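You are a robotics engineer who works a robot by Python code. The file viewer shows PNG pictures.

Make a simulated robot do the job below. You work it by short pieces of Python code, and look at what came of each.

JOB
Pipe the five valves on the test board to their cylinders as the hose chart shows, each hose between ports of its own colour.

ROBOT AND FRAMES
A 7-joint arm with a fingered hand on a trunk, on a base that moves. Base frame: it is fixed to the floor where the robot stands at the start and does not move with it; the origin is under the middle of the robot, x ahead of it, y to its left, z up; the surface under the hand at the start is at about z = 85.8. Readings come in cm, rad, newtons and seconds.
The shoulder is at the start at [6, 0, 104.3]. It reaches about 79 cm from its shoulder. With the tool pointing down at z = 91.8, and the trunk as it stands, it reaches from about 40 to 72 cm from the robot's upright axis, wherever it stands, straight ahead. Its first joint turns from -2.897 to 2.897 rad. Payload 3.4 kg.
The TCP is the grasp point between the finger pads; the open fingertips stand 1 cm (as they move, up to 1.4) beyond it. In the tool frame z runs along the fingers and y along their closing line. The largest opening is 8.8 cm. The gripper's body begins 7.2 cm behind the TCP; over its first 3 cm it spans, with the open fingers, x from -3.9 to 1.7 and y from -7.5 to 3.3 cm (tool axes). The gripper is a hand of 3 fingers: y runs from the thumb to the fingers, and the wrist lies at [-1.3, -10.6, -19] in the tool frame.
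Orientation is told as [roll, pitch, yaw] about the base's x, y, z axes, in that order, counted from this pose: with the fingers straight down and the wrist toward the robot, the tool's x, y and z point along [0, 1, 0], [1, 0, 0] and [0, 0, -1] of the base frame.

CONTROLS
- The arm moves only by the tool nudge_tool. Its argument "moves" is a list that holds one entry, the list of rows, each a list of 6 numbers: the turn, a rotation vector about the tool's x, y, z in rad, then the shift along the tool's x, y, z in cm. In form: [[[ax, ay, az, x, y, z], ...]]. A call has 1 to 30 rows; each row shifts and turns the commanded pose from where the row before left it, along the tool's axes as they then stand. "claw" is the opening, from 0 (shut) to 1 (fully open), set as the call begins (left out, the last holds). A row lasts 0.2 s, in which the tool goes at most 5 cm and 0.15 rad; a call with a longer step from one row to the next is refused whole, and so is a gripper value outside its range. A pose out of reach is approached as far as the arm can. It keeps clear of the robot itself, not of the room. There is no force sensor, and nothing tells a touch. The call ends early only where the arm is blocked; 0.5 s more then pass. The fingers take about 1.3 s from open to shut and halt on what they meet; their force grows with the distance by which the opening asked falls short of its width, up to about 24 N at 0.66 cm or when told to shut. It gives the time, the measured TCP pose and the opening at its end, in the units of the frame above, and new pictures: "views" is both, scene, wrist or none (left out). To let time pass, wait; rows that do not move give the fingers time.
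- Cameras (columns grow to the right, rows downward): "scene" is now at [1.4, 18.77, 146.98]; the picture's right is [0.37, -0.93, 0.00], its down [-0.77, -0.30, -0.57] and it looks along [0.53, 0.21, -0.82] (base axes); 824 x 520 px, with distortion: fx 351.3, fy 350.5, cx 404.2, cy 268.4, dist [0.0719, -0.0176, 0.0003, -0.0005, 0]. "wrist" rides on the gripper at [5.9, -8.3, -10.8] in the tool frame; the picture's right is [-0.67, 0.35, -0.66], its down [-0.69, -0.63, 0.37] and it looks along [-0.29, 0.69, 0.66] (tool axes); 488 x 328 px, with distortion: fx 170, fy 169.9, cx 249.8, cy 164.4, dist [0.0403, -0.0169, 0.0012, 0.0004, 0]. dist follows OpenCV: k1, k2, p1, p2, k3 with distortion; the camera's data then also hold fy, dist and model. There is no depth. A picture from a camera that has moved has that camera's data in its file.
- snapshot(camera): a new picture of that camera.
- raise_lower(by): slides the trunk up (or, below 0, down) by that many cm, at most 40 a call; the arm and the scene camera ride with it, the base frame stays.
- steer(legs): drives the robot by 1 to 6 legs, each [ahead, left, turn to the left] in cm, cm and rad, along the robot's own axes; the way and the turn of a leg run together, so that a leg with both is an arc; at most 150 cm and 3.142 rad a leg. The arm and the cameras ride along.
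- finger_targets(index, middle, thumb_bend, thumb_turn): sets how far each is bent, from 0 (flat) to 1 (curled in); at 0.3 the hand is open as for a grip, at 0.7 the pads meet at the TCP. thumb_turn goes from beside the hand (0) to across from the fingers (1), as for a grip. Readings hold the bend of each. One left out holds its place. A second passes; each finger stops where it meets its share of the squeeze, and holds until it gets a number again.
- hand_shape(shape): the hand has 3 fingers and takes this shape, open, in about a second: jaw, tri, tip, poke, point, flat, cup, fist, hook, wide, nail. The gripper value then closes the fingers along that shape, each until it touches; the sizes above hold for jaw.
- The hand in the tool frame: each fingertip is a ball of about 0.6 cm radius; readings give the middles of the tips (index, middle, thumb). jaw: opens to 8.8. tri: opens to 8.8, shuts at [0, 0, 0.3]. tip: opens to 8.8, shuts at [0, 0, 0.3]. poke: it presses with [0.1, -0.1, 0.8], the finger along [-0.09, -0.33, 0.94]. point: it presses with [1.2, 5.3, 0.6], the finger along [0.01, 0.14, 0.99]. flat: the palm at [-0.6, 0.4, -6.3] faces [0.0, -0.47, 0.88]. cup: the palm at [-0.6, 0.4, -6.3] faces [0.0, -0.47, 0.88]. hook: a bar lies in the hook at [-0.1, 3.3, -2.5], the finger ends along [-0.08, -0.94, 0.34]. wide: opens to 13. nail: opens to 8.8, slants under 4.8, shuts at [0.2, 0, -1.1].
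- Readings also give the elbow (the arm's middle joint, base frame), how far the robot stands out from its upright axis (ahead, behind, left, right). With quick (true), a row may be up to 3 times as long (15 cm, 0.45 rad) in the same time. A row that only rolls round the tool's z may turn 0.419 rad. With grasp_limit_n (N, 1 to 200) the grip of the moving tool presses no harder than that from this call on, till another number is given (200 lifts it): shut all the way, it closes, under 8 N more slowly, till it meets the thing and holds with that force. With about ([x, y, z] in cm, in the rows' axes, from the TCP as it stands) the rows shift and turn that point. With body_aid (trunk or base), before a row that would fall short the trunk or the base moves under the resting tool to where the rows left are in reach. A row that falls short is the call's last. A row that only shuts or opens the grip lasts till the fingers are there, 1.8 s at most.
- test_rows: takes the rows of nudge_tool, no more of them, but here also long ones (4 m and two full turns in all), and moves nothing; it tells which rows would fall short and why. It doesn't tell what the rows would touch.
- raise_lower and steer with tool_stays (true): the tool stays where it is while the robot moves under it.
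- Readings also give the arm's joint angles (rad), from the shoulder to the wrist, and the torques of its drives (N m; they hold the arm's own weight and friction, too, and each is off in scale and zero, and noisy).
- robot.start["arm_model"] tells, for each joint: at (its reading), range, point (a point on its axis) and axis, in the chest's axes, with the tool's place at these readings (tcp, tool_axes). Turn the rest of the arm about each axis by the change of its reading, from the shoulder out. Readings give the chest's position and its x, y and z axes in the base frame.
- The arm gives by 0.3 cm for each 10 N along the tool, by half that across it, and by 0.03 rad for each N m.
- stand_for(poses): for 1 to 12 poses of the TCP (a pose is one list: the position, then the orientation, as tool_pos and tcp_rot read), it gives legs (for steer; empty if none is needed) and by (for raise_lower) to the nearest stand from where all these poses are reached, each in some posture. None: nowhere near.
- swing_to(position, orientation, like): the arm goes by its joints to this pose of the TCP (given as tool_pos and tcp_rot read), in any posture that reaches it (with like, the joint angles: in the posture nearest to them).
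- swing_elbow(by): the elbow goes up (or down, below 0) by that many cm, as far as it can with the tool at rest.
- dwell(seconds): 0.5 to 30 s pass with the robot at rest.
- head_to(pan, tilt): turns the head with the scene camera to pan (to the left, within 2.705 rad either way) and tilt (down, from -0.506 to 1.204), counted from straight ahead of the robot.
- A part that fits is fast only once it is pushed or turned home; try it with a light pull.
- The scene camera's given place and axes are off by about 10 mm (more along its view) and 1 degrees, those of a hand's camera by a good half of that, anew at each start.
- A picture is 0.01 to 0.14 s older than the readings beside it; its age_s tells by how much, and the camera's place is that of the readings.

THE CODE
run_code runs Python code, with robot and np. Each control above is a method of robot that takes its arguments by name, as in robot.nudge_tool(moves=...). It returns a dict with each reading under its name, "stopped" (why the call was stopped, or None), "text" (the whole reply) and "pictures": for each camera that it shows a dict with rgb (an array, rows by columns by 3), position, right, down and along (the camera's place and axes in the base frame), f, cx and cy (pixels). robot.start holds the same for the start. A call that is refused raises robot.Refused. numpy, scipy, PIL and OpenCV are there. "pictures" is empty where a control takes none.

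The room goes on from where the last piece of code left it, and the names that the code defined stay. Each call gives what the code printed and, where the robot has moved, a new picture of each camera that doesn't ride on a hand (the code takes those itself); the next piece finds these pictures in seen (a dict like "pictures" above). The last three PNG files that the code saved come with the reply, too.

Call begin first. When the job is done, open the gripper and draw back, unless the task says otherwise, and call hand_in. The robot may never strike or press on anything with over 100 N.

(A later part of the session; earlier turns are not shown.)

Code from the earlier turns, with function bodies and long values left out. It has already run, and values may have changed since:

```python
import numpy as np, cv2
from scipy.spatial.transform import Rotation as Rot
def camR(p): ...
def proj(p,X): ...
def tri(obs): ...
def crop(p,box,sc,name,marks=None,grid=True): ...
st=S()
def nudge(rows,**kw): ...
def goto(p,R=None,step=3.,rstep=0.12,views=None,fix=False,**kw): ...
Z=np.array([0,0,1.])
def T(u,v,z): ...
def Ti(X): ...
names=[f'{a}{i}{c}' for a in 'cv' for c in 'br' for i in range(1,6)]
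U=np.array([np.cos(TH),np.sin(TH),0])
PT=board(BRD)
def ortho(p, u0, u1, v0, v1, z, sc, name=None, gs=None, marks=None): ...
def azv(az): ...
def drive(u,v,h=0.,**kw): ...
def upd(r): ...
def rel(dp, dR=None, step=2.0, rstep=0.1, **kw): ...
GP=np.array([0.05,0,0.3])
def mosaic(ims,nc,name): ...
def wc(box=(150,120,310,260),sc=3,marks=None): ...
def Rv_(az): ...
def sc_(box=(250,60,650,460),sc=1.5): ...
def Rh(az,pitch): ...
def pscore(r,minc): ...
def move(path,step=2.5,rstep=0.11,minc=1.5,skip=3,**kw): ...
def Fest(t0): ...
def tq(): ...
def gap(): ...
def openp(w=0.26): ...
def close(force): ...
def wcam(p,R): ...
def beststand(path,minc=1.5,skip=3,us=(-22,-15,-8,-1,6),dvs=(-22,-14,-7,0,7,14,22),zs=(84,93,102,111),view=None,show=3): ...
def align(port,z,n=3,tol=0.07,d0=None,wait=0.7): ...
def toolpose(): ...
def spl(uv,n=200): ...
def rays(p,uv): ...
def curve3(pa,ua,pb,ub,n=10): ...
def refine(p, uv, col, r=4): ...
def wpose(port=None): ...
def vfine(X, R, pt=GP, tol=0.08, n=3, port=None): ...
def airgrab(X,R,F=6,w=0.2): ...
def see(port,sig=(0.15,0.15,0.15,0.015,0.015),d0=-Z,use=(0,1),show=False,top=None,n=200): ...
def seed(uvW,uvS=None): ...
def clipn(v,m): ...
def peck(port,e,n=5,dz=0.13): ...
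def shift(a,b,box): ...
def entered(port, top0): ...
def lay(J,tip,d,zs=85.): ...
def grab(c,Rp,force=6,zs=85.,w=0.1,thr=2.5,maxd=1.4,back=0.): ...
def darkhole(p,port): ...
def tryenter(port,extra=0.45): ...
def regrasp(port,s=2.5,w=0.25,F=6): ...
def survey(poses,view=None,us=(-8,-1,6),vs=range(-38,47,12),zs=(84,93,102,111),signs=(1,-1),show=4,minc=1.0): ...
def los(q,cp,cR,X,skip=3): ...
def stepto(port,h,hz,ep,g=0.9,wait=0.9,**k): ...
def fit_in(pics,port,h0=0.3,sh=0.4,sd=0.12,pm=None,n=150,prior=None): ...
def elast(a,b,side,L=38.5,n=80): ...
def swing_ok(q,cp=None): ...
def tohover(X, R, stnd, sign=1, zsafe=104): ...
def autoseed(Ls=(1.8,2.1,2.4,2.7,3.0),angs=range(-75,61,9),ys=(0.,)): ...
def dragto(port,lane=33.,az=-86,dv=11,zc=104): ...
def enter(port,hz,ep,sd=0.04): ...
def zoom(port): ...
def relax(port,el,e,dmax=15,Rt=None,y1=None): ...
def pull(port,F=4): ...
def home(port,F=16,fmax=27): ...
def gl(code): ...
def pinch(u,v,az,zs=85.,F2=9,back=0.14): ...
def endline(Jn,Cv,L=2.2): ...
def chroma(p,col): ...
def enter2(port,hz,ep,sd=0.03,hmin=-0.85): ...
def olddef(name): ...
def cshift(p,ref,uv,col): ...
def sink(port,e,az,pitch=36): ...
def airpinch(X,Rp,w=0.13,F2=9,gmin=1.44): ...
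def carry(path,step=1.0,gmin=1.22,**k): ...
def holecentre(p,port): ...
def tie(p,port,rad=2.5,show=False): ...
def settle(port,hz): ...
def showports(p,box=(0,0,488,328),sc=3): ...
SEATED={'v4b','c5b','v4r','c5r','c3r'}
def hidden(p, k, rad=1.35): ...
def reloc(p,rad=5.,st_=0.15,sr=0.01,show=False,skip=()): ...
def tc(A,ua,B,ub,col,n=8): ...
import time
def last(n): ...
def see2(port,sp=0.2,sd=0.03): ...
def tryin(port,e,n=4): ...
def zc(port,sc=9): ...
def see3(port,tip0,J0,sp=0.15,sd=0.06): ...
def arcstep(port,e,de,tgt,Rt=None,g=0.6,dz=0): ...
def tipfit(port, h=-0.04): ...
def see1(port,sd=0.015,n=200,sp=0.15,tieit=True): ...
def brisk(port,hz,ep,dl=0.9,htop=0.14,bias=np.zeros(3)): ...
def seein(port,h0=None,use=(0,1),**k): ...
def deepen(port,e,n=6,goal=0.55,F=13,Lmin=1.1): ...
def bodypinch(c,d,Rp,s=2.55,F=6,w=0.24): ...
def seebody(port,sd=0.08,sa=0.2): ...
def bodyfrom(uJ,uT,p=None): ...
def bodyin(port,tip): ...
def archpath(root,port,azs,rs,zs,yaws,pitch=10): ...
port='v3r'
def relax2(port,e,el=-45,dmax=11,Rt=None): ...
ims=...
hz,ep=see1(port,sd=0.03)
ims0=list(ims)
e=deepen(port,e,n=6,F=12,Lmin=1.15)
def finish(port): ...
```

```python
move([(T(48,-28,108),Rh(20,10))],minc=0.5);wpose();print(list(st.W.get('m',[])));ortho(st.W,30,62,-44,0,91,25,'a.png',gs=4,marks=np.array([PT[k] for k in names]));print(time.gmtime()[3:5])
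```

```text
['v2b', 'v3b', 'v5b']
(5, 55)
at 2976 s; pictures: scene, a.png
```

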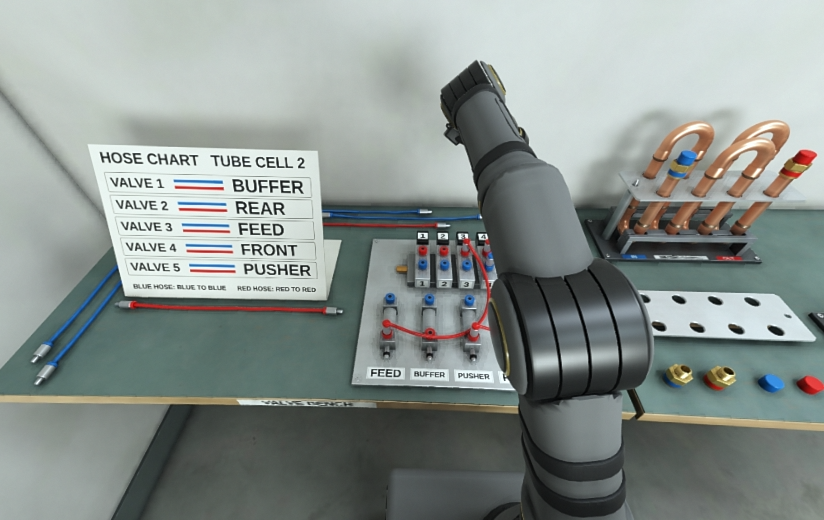

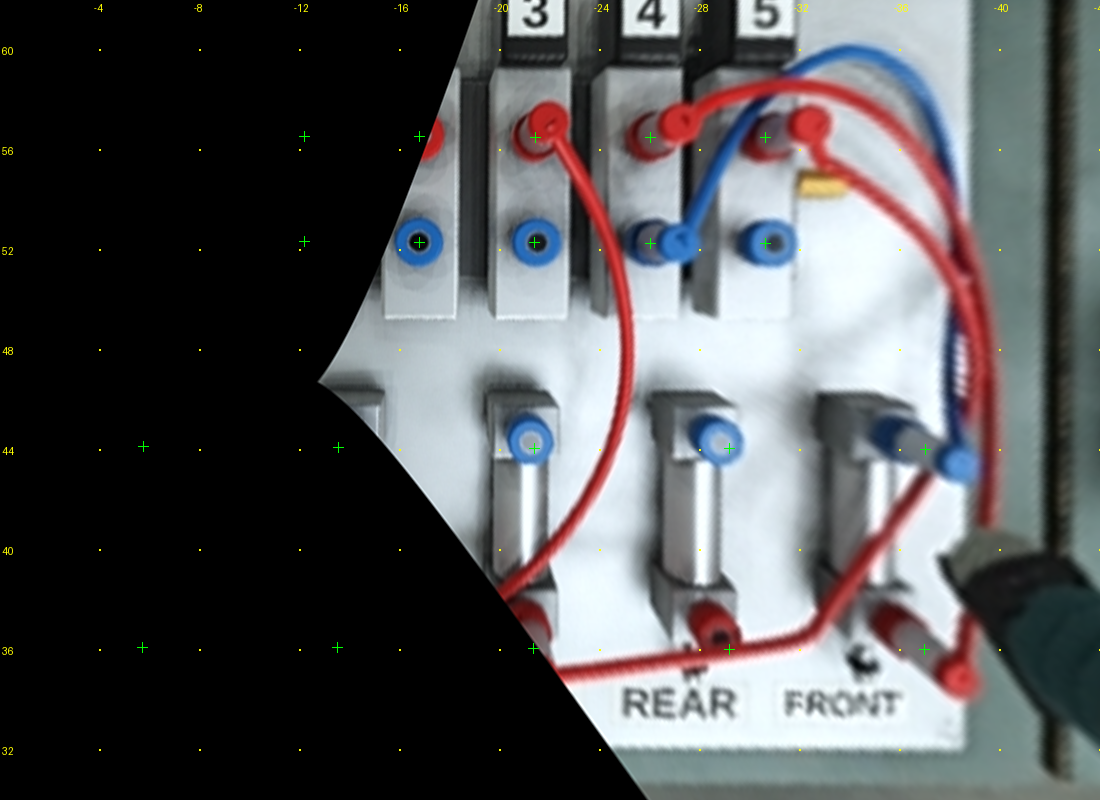

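```python
def Rr(az,pitch,roll):
    # roll>0 leans the hand toward its thumb side
    R=Rh(az,pitch);return Rot.from_rotvec(-azv(az)*np.radians(roll)).as_matrix()@R
print(Ti(Rr(90,0,12)[:,2]).round(2))
for roll in (0,10):
    o=survey([(T(44.3,15.2,92),Rr(90,0,roll)),(T(44.3,15.2,85.9),Rr(90,0,roll)),(T(41,13,94),Rv_(90)),(T(40,-5,94),Rv_(90)),(T(40,-3,88.3),Rv_(90))],us=(-8,-1,6),vs=range(-26,15,8),zs=(100,107),signs=(1,),show=3)
```

```text
[ 0.21  0.   -0.98]
    -8.02 (-1, -26, 100) 1 0.41 0.52 (0.3, 'chart', 3) [-0.83  0.15 -0.1   2.15 -0.91  0.52  1.46] 
    -8.04 (-8, -26, 100) 1 0.53 0.47 (0.3, 'chart', 3) [-0.71  0.33 -0.12  1.91 -0.75  0.47  1.21] 
    -8.24 (-1, -26, 107) 1 0.35 0.37 (0.3, 'chart', 3) [-0.92  0.34 -0.21  2.18 -1.25  0.37  1.88] 
    -8.05 (-1, -26, 100) 1 0.41 0.53 (0.9, 'cyl', 3) [-0.71  0.14  0.02  2.15 -0.93  0.53  1.48] 
    -8.08 (-8, -26, 100) 1 0.66 0.5 (0.9, 'cyl', 3) [-0.59  0.32  0.02  1.91 -0.82  0.5   1.26] 
    -8.16 (-1, -26, 107) 1 0.35 0.42 (0.9, 'cyl', 3) [-0.77  0.33 -0.04  2.18 -1.31  0.42  1.91]
at 2976 s; pictures: none, as the robot has not moved
```

```python
drive(-6,-28);move([(T(44,-10,106),Rh(55,5)),(T(41,10,100),Rr(90,0,10)),(T(43.3,15.2,91),Rr(90,0,10))],minc=0.5);wpose();print(list(st.W.get('m',[])),st.q.round(2));ortho(st.W,38,49,3,22,85.45,45,'a.png')
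```

```text
base [ -5.703 -28.142   0.016]
[] [-1.03  0.8  -0.16  1.14 -0.75  0.84  1.38]
at 2984 s; pictures: scene, a.png
```

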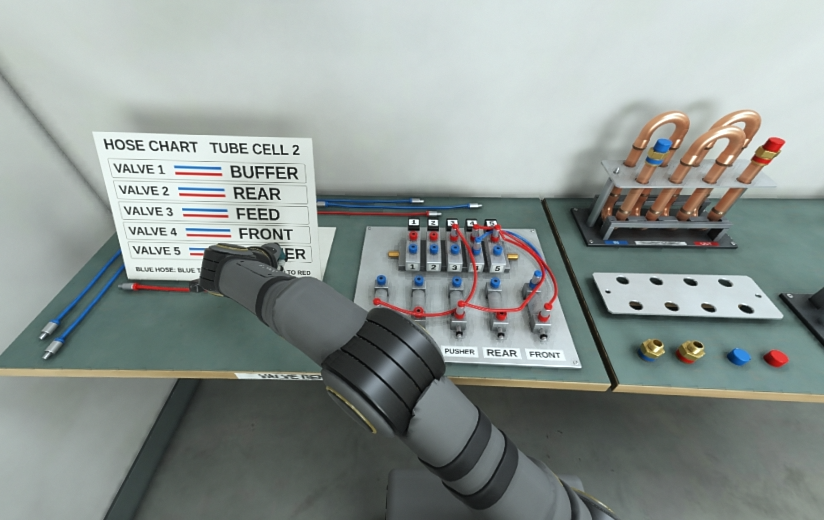

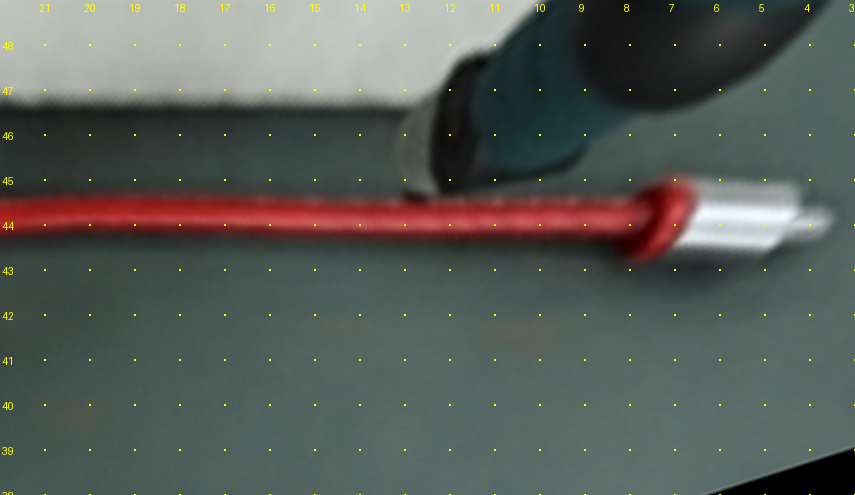

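```python
def pinchR(u,v,Rp,zs=85.,F2=8,back=0.08):
    X=T(u,v,zs+0.4);dR=camR(st.wp)@camR(st.W).T;X2=st.wp['position']+dR@(X-st.W['position'])
    ok=grab(X2,Rp,6,zs=zs,back=back);ims[:]=[st.im0,st.im1]
    if ok:
        rel(Z*1,step=0.4);g1=gap();rel(Z*1.5-U*0.7,step=0.6);g2=gap();nudge([[0]*6]*2,claw=0.,grasp_limit_n=F2);ims.append(wc((190,160,290,240),5));print(g1,g2,gap())
    mosaic(ims,3,'m.png');return ok and gap()>1.22
ok=pinchR(44.27,15.2,Rr(90,0,3));print(ok)
if ok:
    ok=carry([(T(41,13.5,94),Rv_(90)),(T(40.3,5,96.5),Rv_(90)),(T(40.3,-4.3,95),Rv_(90))],minc=-1,gmin=1.15);upd(robot.dwell(seconds=0.5));wpose()
    ims.append(crop(st.W,(150,130,400,328),2.4,None));ims.append(sc_((300,220,480,380),3));mosaic(ims,3,'m.png')
```

```text
touch at z 85.73 F 6.3
err [-0.   -0.01 -0.13] open 2.15
gap 0.95 [[0.06, 0.3, 0.35], [-0.72, -0.2, -4.74], [0.0, -0.65, 0.32]]
False
at 2997 s; pictures: scene, m.png
```

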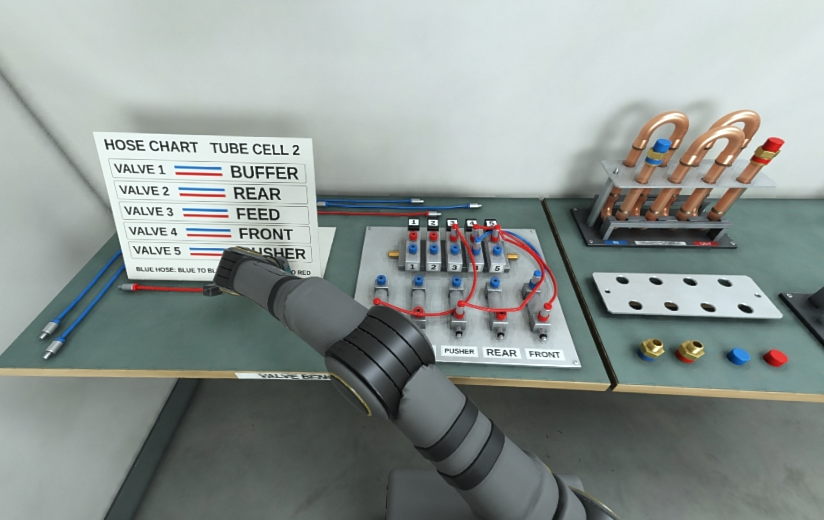

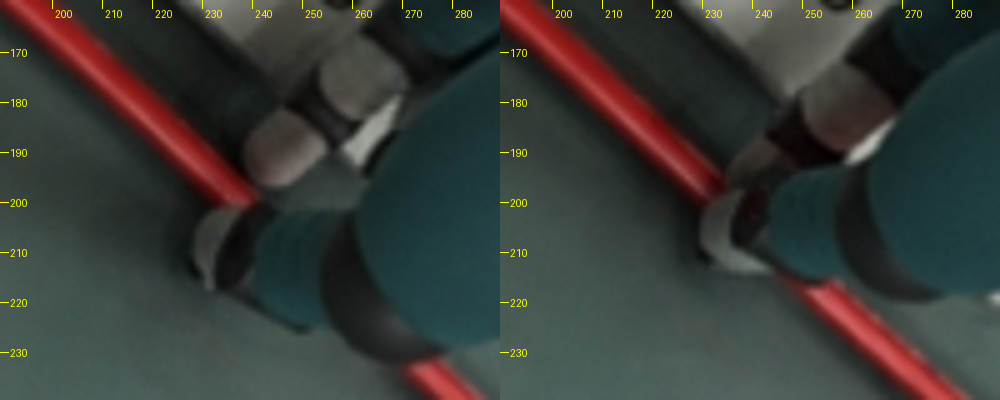

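```python
nudge([[0]*6]*3,claw=0.12,grasp_limit_n=200);upd(robot.dwell(seconds=0.5));rel(Z*2.5,step=1);move([(T(38,15.2,92),Rv_(90))],minc=-1)
upd(robot.hand_shape(shape='nail'));print(st.r['fingertips']);nudge([[0]*6]*3,claw=0.2);upd(robot.dwell(seconds=1.0));print(st.r['fingertips'],st.r['shape']);ims[:]=[wc((190,160,290,240),5)]
nudge([[0]*6]*3,claw=0.07);upd(robot.dwell(seconds=1.0));print(st.r['fingertips']);ims.append(wc((190,160,290,240),5));nudge([[0]*6]*3,claw=0.2);upd(robot.dwell(seconds=1.0));mosaic(ims,3,'m.png')
```

```text
[[0.0, 4.82, 0.15], [-0.71, -0.38, -3.98], [-0.02, -4.9, 0.16]]
[[0.19, 1.59, -1.12], [-0.71, -0.38, -3.98], [0.15, -1.54, -1.04]] nail
[[0.3, 0.98, -0.98], [-0.79, -0.38, -4.02], [0.18, -1.03, -1.11]]
at 3011 s; pictures: scene, m.png
```

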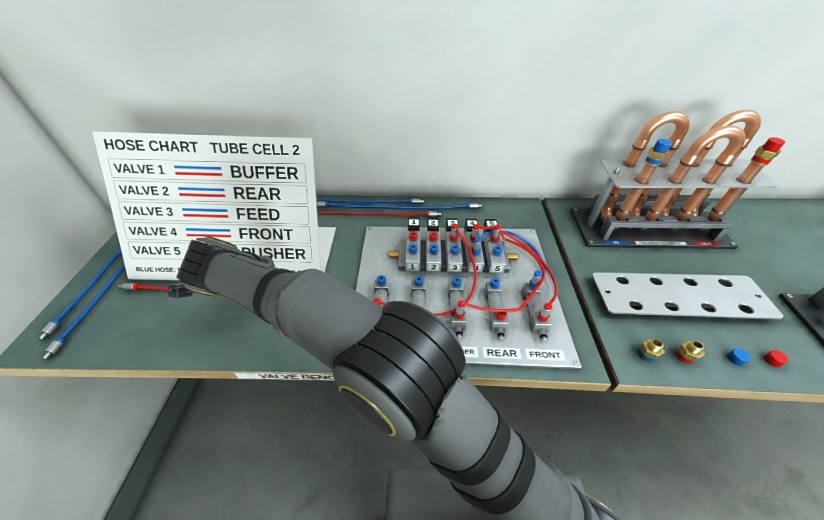

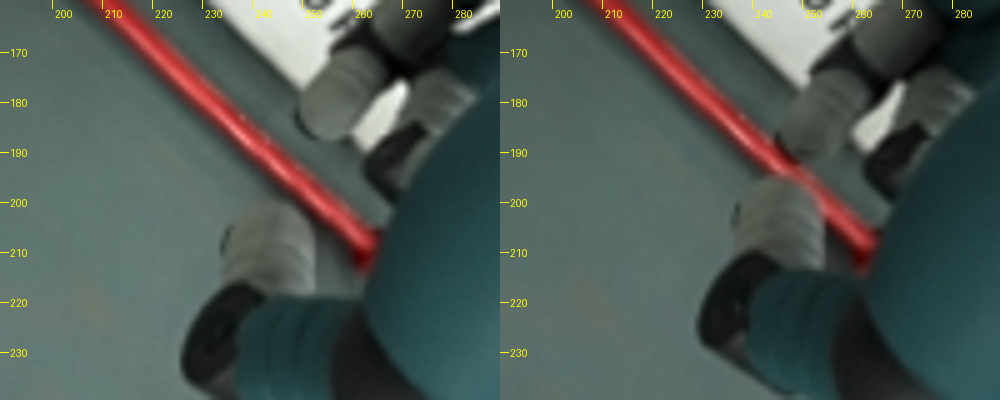

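```python
upd(robot.hand_shape(shape='tip'));openp(0.15);move([(T(43,11,91),Rr(90,0,3))],minc=-1);wpose();ortho(st.W,40,49,3,16,85.55,60,'a.png')
```

```text
at 3015 s; pictures: scene, a.png
```

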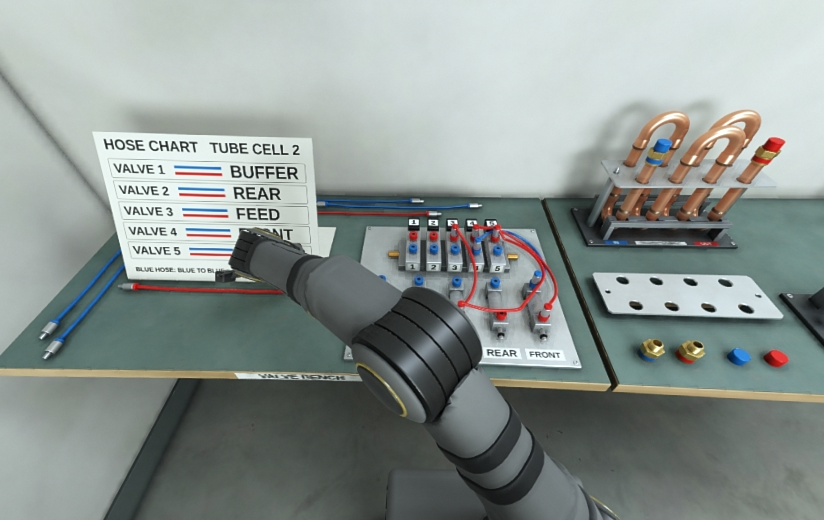

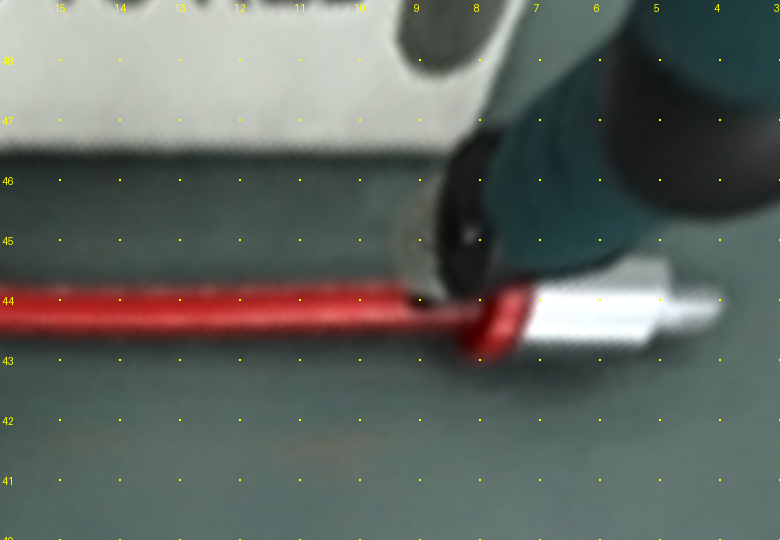

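```python
ok=pinchR(43.92,10.5,Rr(90,0,2),back=0.05);print(ok)
if ok:
    ok=carry([(T(41,9.5,94),Rv_(90)),(T(40.3,2,96.5),Rv_(90)),(T(40.3,-8.3,95),Rv_(90))],minc=-1,gmin=1.15);upd(robot.dwell(seconds=0.5));wpose()
    ims.append(crop(st.W,(150,130,400,328),2.4,None));ims.append(sc_((300,220,480,380),3));mosaic(ims,3,'m.png')
```

```text
touch at z 85.75 F 4.8
err [-0.01 -0.13 -0.15] open 2.10
gap 1.42 [[0.09, 0.53, 0.39], [-0.71, -0.23, -4.93], [0.02, -0.89, 0.48]]
1.42 1.42 1.5
True
1.32 1.32 1.32
at 3040 s; pictures: scene, m.png
```

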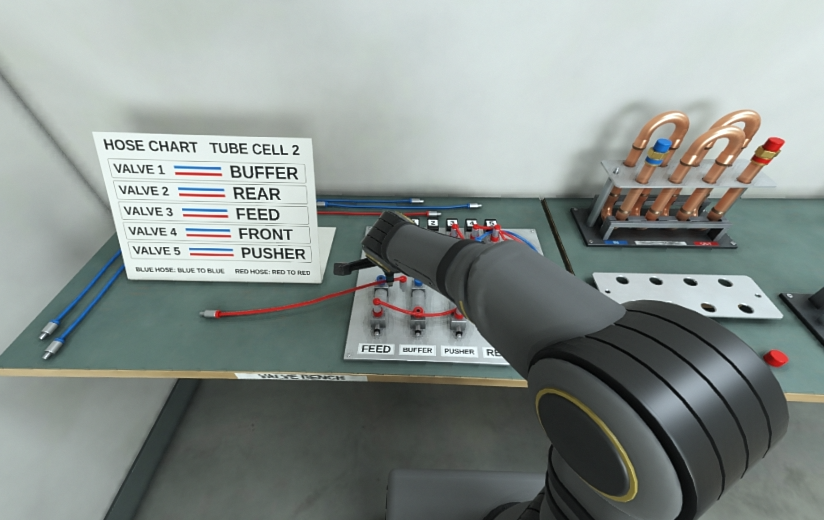

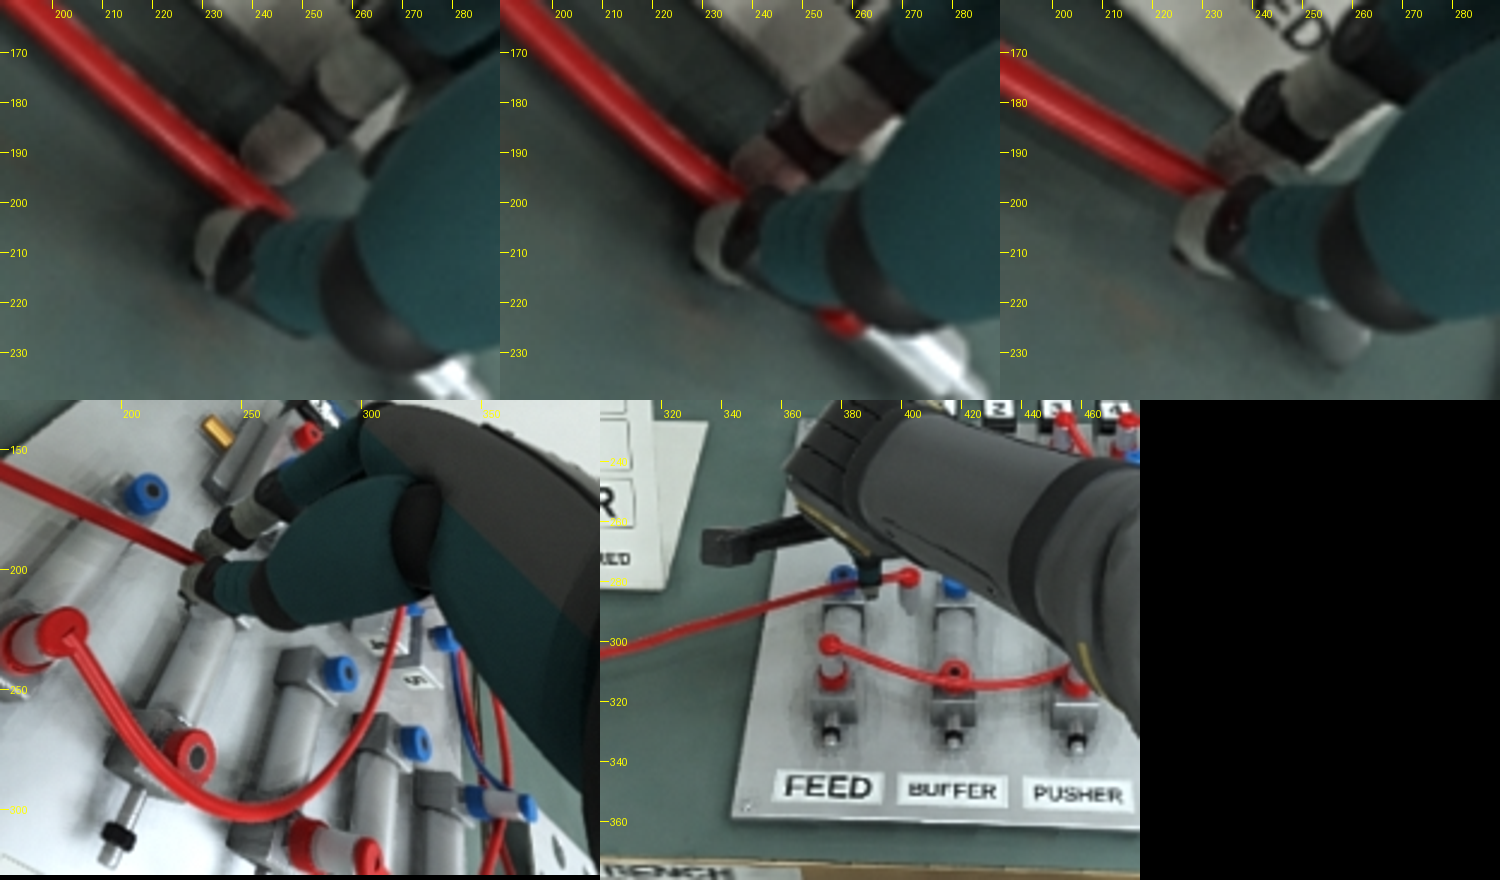

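```python
carry([(T(40.8,-8.0,92),Rv_(90))],minc=-3);e=vfine(T(40.8,-8.0,90.2),Rv_(90));e=vfine(T(40.8,-7.9,89.05),Rv_(90),n=1);print(e,gap());ims[:]=[sc_((360,260,440,340),6)]
openp(0.16);ims.append(sc_((360,260,440,340),6));rel(Z*3.5,step=1);move([(T(41,-10,96.5),Rv_(30)),(T(41,-10,96),Rv_(0))],minc=-1);wpose();A=st.W;print(list(A.get('m',[])),st.q.round(2))
move([(T(37.5,-12,97),Rv_(0))],minc=-1);wpose();B=st.W;print(list(B.get('m',[])))
X=T(40.8,-10.3,88);cr=lambda p,X,h=45,sc=7:crop(p,(lambda m:(m[0]-h,m[1]-h,m[0]+h,m[1]+h))(proj(p,X)),sc,None)
mosaic([cr(A,X),cr(B,X)]+ims,2,'m.png')
```

```text
1.32 
[ 0.079  0.062 -0.063] 1.32
['c1b', 'v1b', 'v2b', 'v3b', 'v1r', 'v2r'] [-0.79  0.64 -0.29  1.19 -0.38  1.68  2.14]
['c1b', 'c2b', 'c4b', 'v1b', 'v2b', 'v3b', 'v5b', 'v1r', 'v2r']
at 3053 s; pictures: scene, m.png
```

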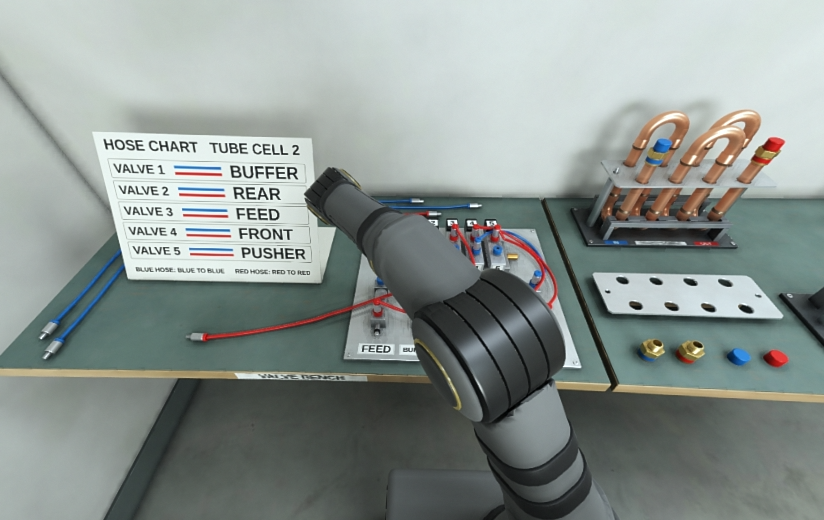

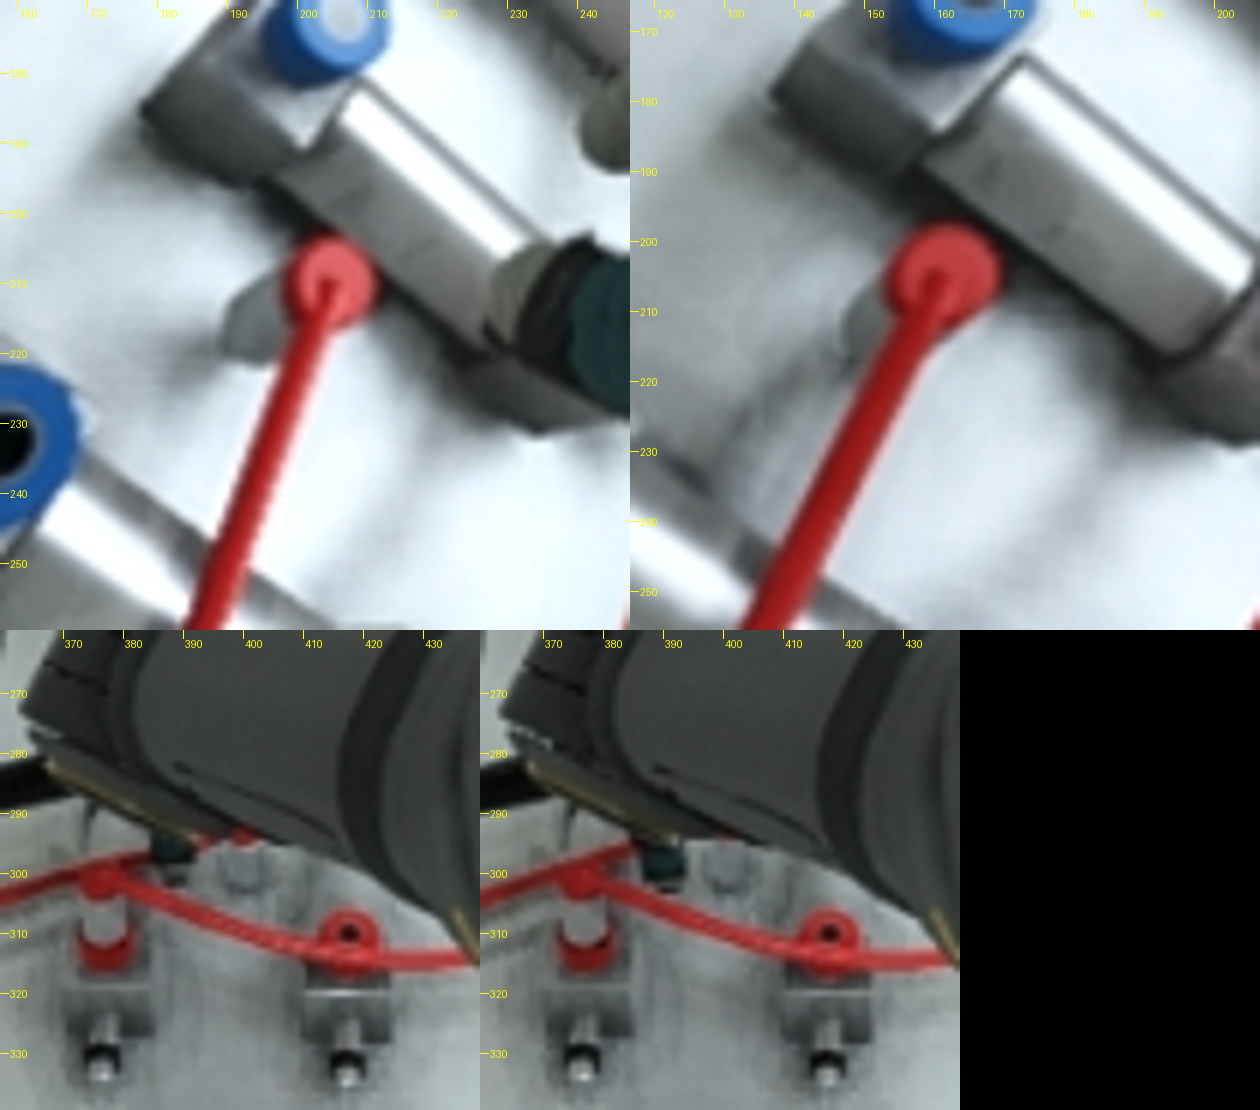

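```python
Jn,res=tri([(A,(204.8,210)),(B,(162,204.3))]);print('cap',Ti(Jn).round(2),res)
Bn,res=tri([(A,(195.3,215.5)),(B,(153.5,211.5))]);print('bot',Ti(Bn).round(2),res);d0=(Bn-Jn)/np.linalg.norm(Bn-Jn);print(Ti(d0))
move([(T(38,-22,100),Rv_(40)),(T(37,-31,98),Rv_(70))],minc=0);wpose();C_=st.W;print(list(C_.get('m',[])),st.q.round(2))
move([(T(42,-31,98),Rv_(70))],minc=0);wpose();D_=st.W;print(list(D_.get('m',[])))
mosaic([crop(C_,(130,130,360,328),4,None),crop(D_,(130,130,360,328),4,None)],2,'m.png')
```

```text
cap [ 41.43 -10.37  89.21] [array([ 0.1, -0.4]), array([-0.1,  0.4])]
bot [41.44 -9.99 87.27] [array([-0. ,  0.1]), array([ 0. , -0.1])]
[ 0.004  0.192 -0.981]
['c2b', 'c3b', 'c4b', 'v1b', 'v2b', 'v3b', 'v5b', 'v2r'] [-0.71 -0.34 -0.65  2.23 -0.71  0.68  0.84]
['c3b', 'c4b', 'v1b', 'v2b', 'v3b', 'v5b', 'v1r', 'v2r']
at 3058 s; pictures: scene, m.png
```

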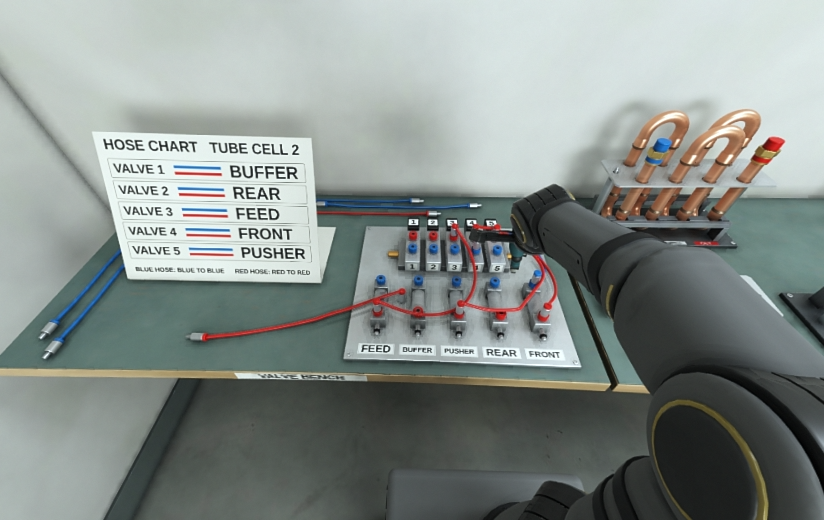

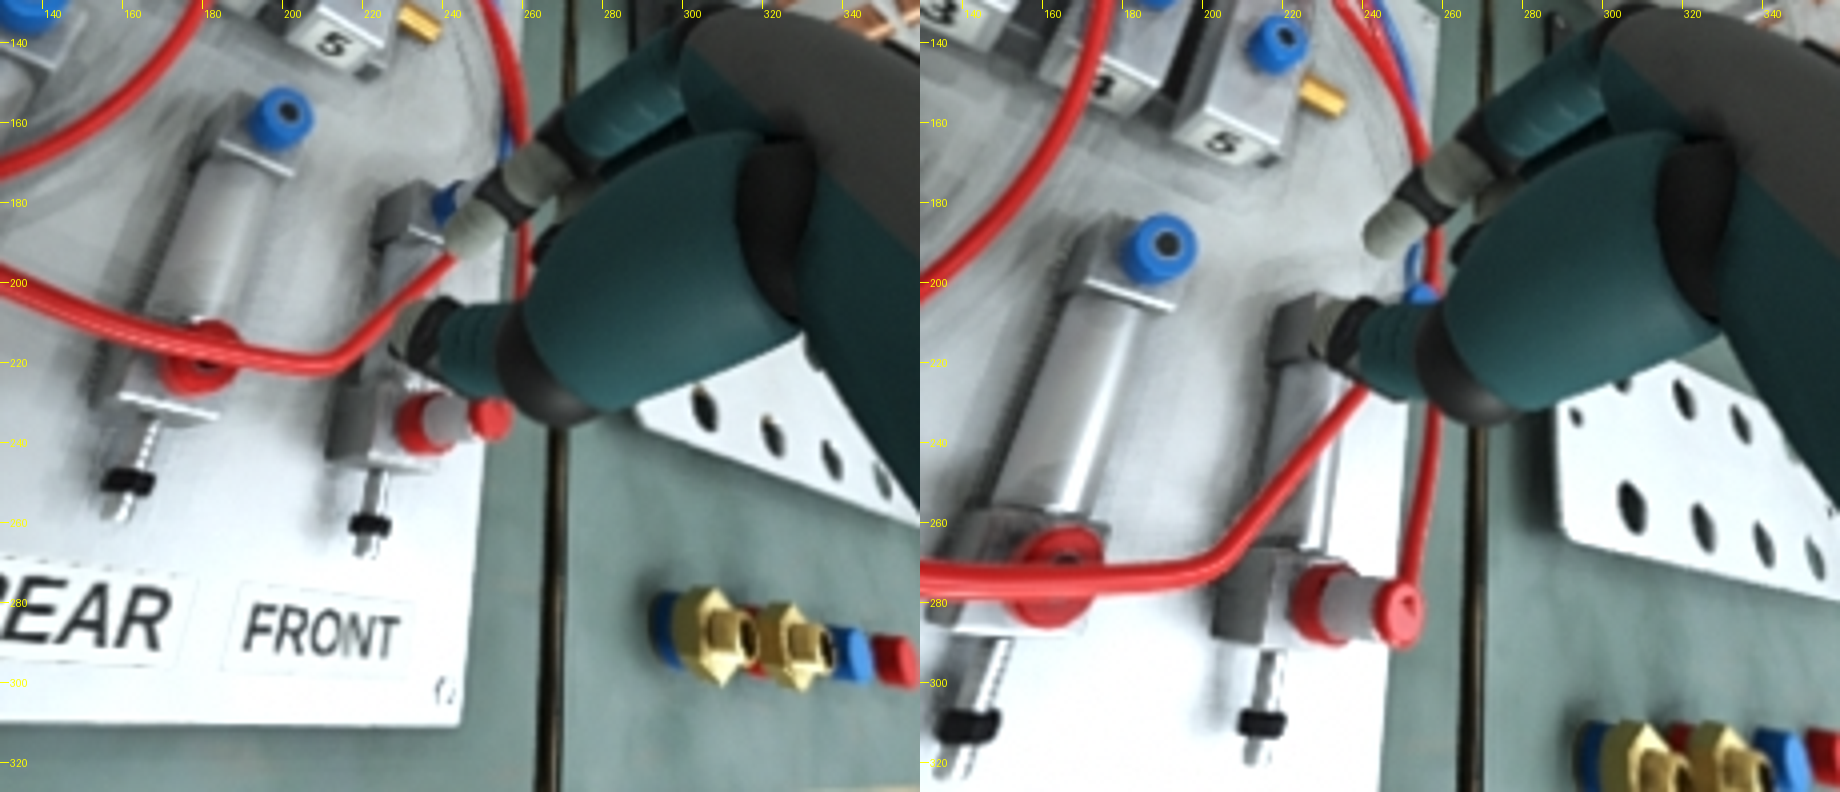

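```python
Cv=tc(C_,[(140,202),(160,211),(180,217),(200,220),(212,219),(225,207)],D_,[(130,273),(160,274),(190,272.5),(203,269),(215,257),(235,233)],'r',8)
openp(0.05);move([(T(33.3,-32.6,95),Rv_(80))],minc=-3);vfine(T(33.3,-32.6,90.6),Rv_(80),n=2,tol=0.2);t0=tq();ims[:]=[]
for k in range(3):
    rel(U*2.2,step=0.6);print(Ti(Fest(t0)).round(1));wpose();ims.append(crop(st.W,(130,130,360,328),2.6,None))
rel(-U*1.0+Z*0.5,step=0.4);rel(-U*2,step=0.5);rel(Z*5,step=1);wpose();ims.append(crop(st.W,(130,130,360,328),2.6,None));mosaic(ims,2,'m.png')
```

```text
[[ 35.64 -25.24  93.48   1.3 ]
 [ 35.79 -26.06  91.53   0.34]
 [ 35.87 -27.16  91.06   0.01]
 [ 35.92 -28.43  91.08   0.01]
 [ 36.01 -29.83  91.05   0.01]
 [ 36.21 -31.36  91.01   0.01]
 [ 36.89 -33.04  90.74   0.  ]
 [ 38.72 -34.42  90.12   0.01]]
[-2.3 -0.4  1.1]
[-2.4 -0.2  0.4]
[-4.1  1.2  1.7]
at 3071 s; pictures: scene, m.png
```

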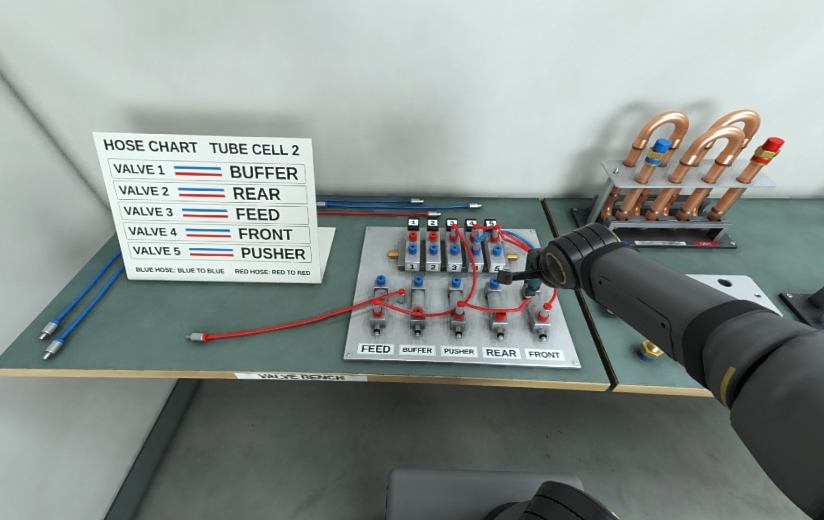

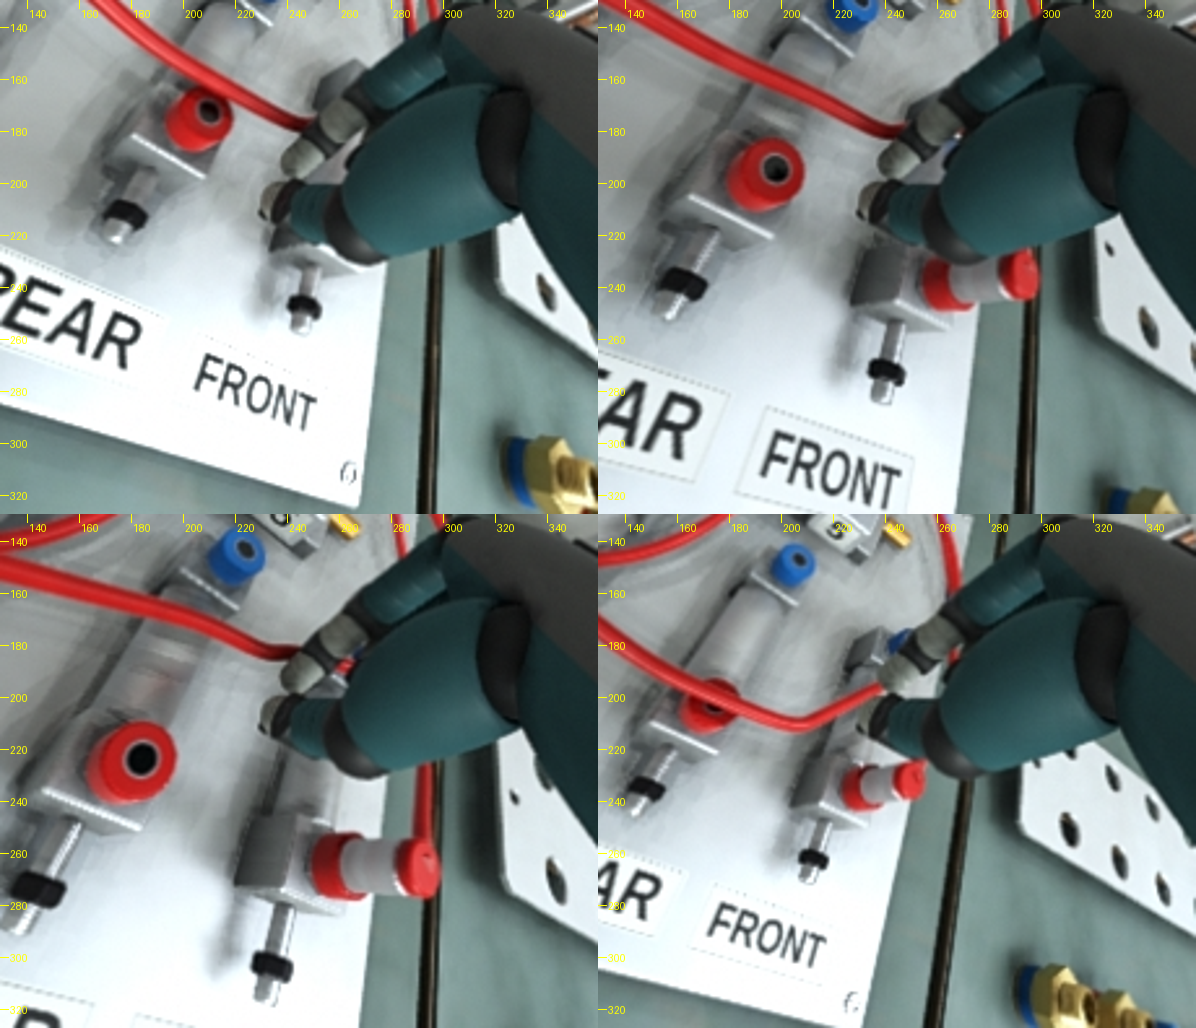

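```python
X=T(36.45,-32.0,90.8);Rp=Rv_(100);openp(0.15);move([(X+Z*3-Rp@GP,Rp)],minc=-3,step=1.2);vfine(X+Z*1.2,Rp,n=2,tol=0.15);vfine(X,Rp);ims[:]=[wc((170,140,310,260),4)]
g=close(6);print(g);ims.append(wc((170,140,310,260),4))
if g>1.25:
    t0=tq()
    for P in ((38.8,-32.5,90.6),(39.2,-32.8,88.6),(39.0,-32.8,87.7),(38.3,-32.8,87.7)):
        goto(T(*P),Rv_(95),step=0.5);print(Ti(Fest(t0)).round(1),gap())
    ims.append(wc((130,130,360,328),2.6));openp(0.15);rel(Z*6,step=0.8);ims.append(wc((130,130,360,328),2.6))
mosaic(ims,2,'m.png')
```

```text
1.38
[-2.8  6.9  1.8] 1.38
goto err [-0.003  0.351  0.08 ] [ 0.01   0.005 -0.   ]
[ 0.5 15.   0.2] 1.31
[ 5.3 15.9 -1.3] 0.9400000000000001
[ 9.5 15.5 -4.2] 0.9400000000000001
at 3087 s; pictures: scene, m.png
```

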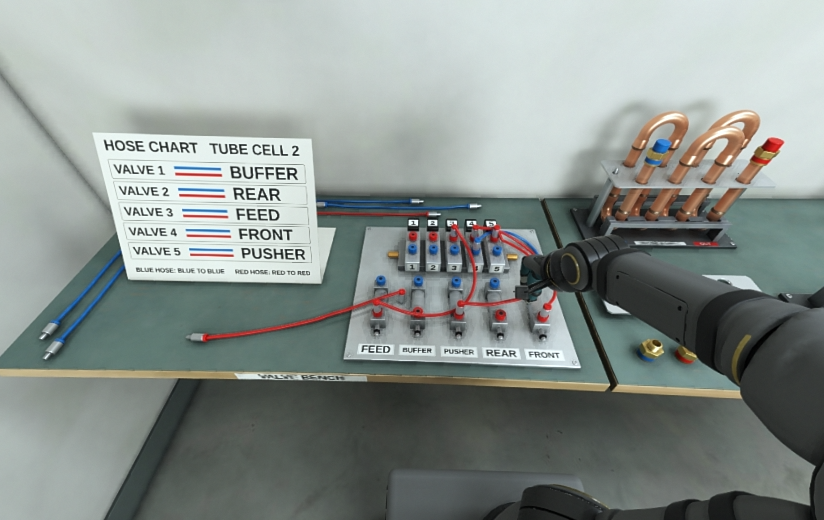

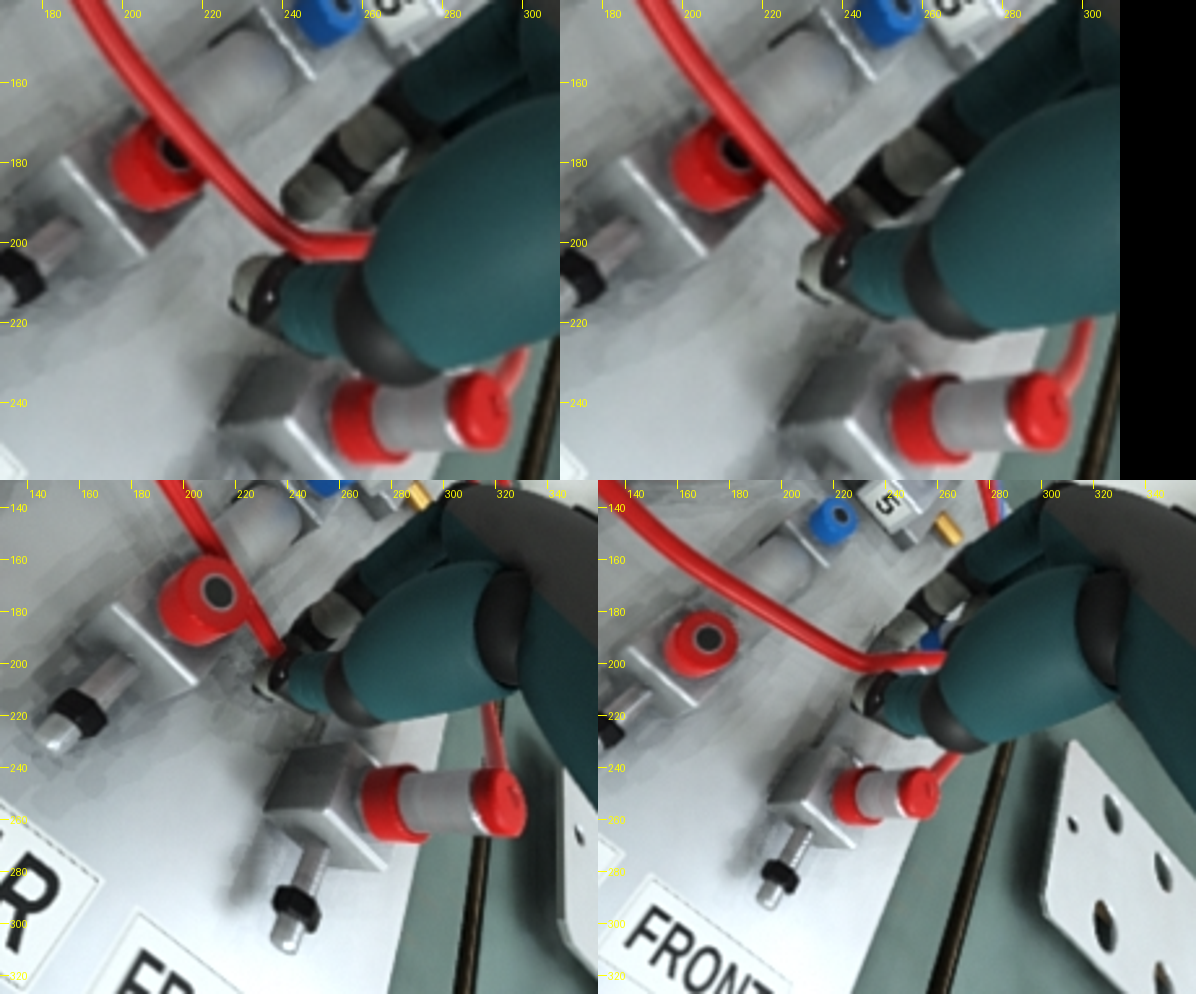

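```python
print(gap(),st.r['fingertips'],Ti(st.p),Ti(Fest(t0)).round(1))
goto(T(38.8,-31.3,90.3),Rv_(95),step=0.6);print(Ti(Fest(t0)).round(1))
nudge([[0]*6]*3,claw=0.2,grasp_limit_n=200);upd(robot.dwell(seconds=0.8));print(gap(),st.r['fingertips']);ims[:]=[wc((130,130,360,328),3)];mosaic(ims,2,'m.png')
```

```text
2.64 [[0.0, 1.32, 0.28], [-0.76, -0.21, -4.0], [-0.02, -1.32, 0.26]] [ 38.381 -33.438  93.37 ] [ 3.4  0.1 -4.7]
[-2.4 -1.7  4.6]
2.9400000000000004 [[-0.06, 1.33, 0.23], [-0.76, -0.21, -4.0], [0.01, -1.61, 0.37]]
at 3091 s; pictures: scene, m.png
```

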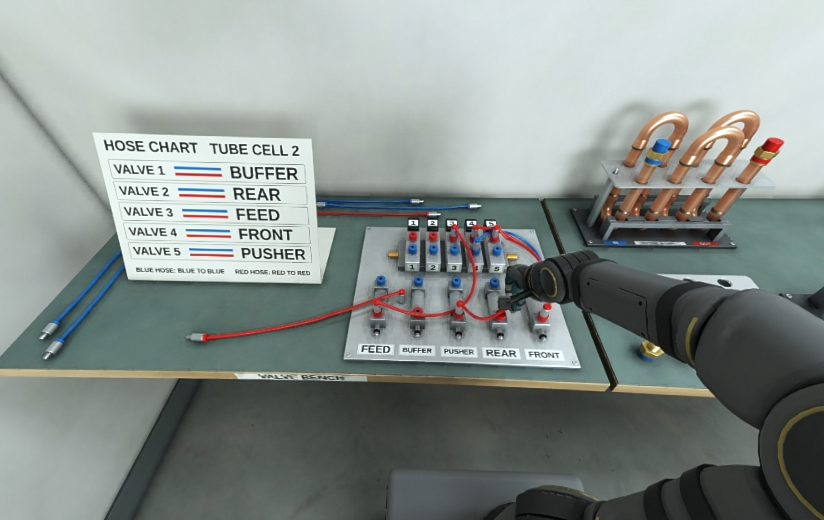

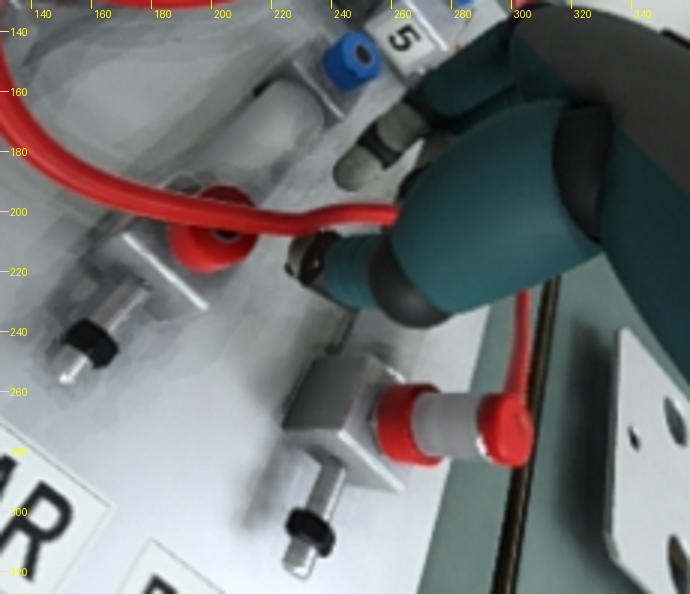

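```python
ims[:]=[];rel(T(-1.2,-1.0,0),step=0.5);nudge([[0]*6]*3,claw=0.42);upd(robot.dwell(seconds=0.6));ims.append(wc((130,130,360,328),2.6));t0=tq()
rel(T(-1.3,0,0.5),step=0.5);ims.append(wc((130,130,360,328),2.6));print(Ti(Fest(t0)).round(1))
rel(Z*2,step=0.6);ims.append(wc((130,130,360,328),2.6));print(Ti(Fest(t0)).round(1));mosaic(ims,3,'m.png')
```

```text
[ 3.8 -0.  -4.1]
[ 4.3  0.1 -5.6]
at 3096 s; pictures: scene, m.png
```

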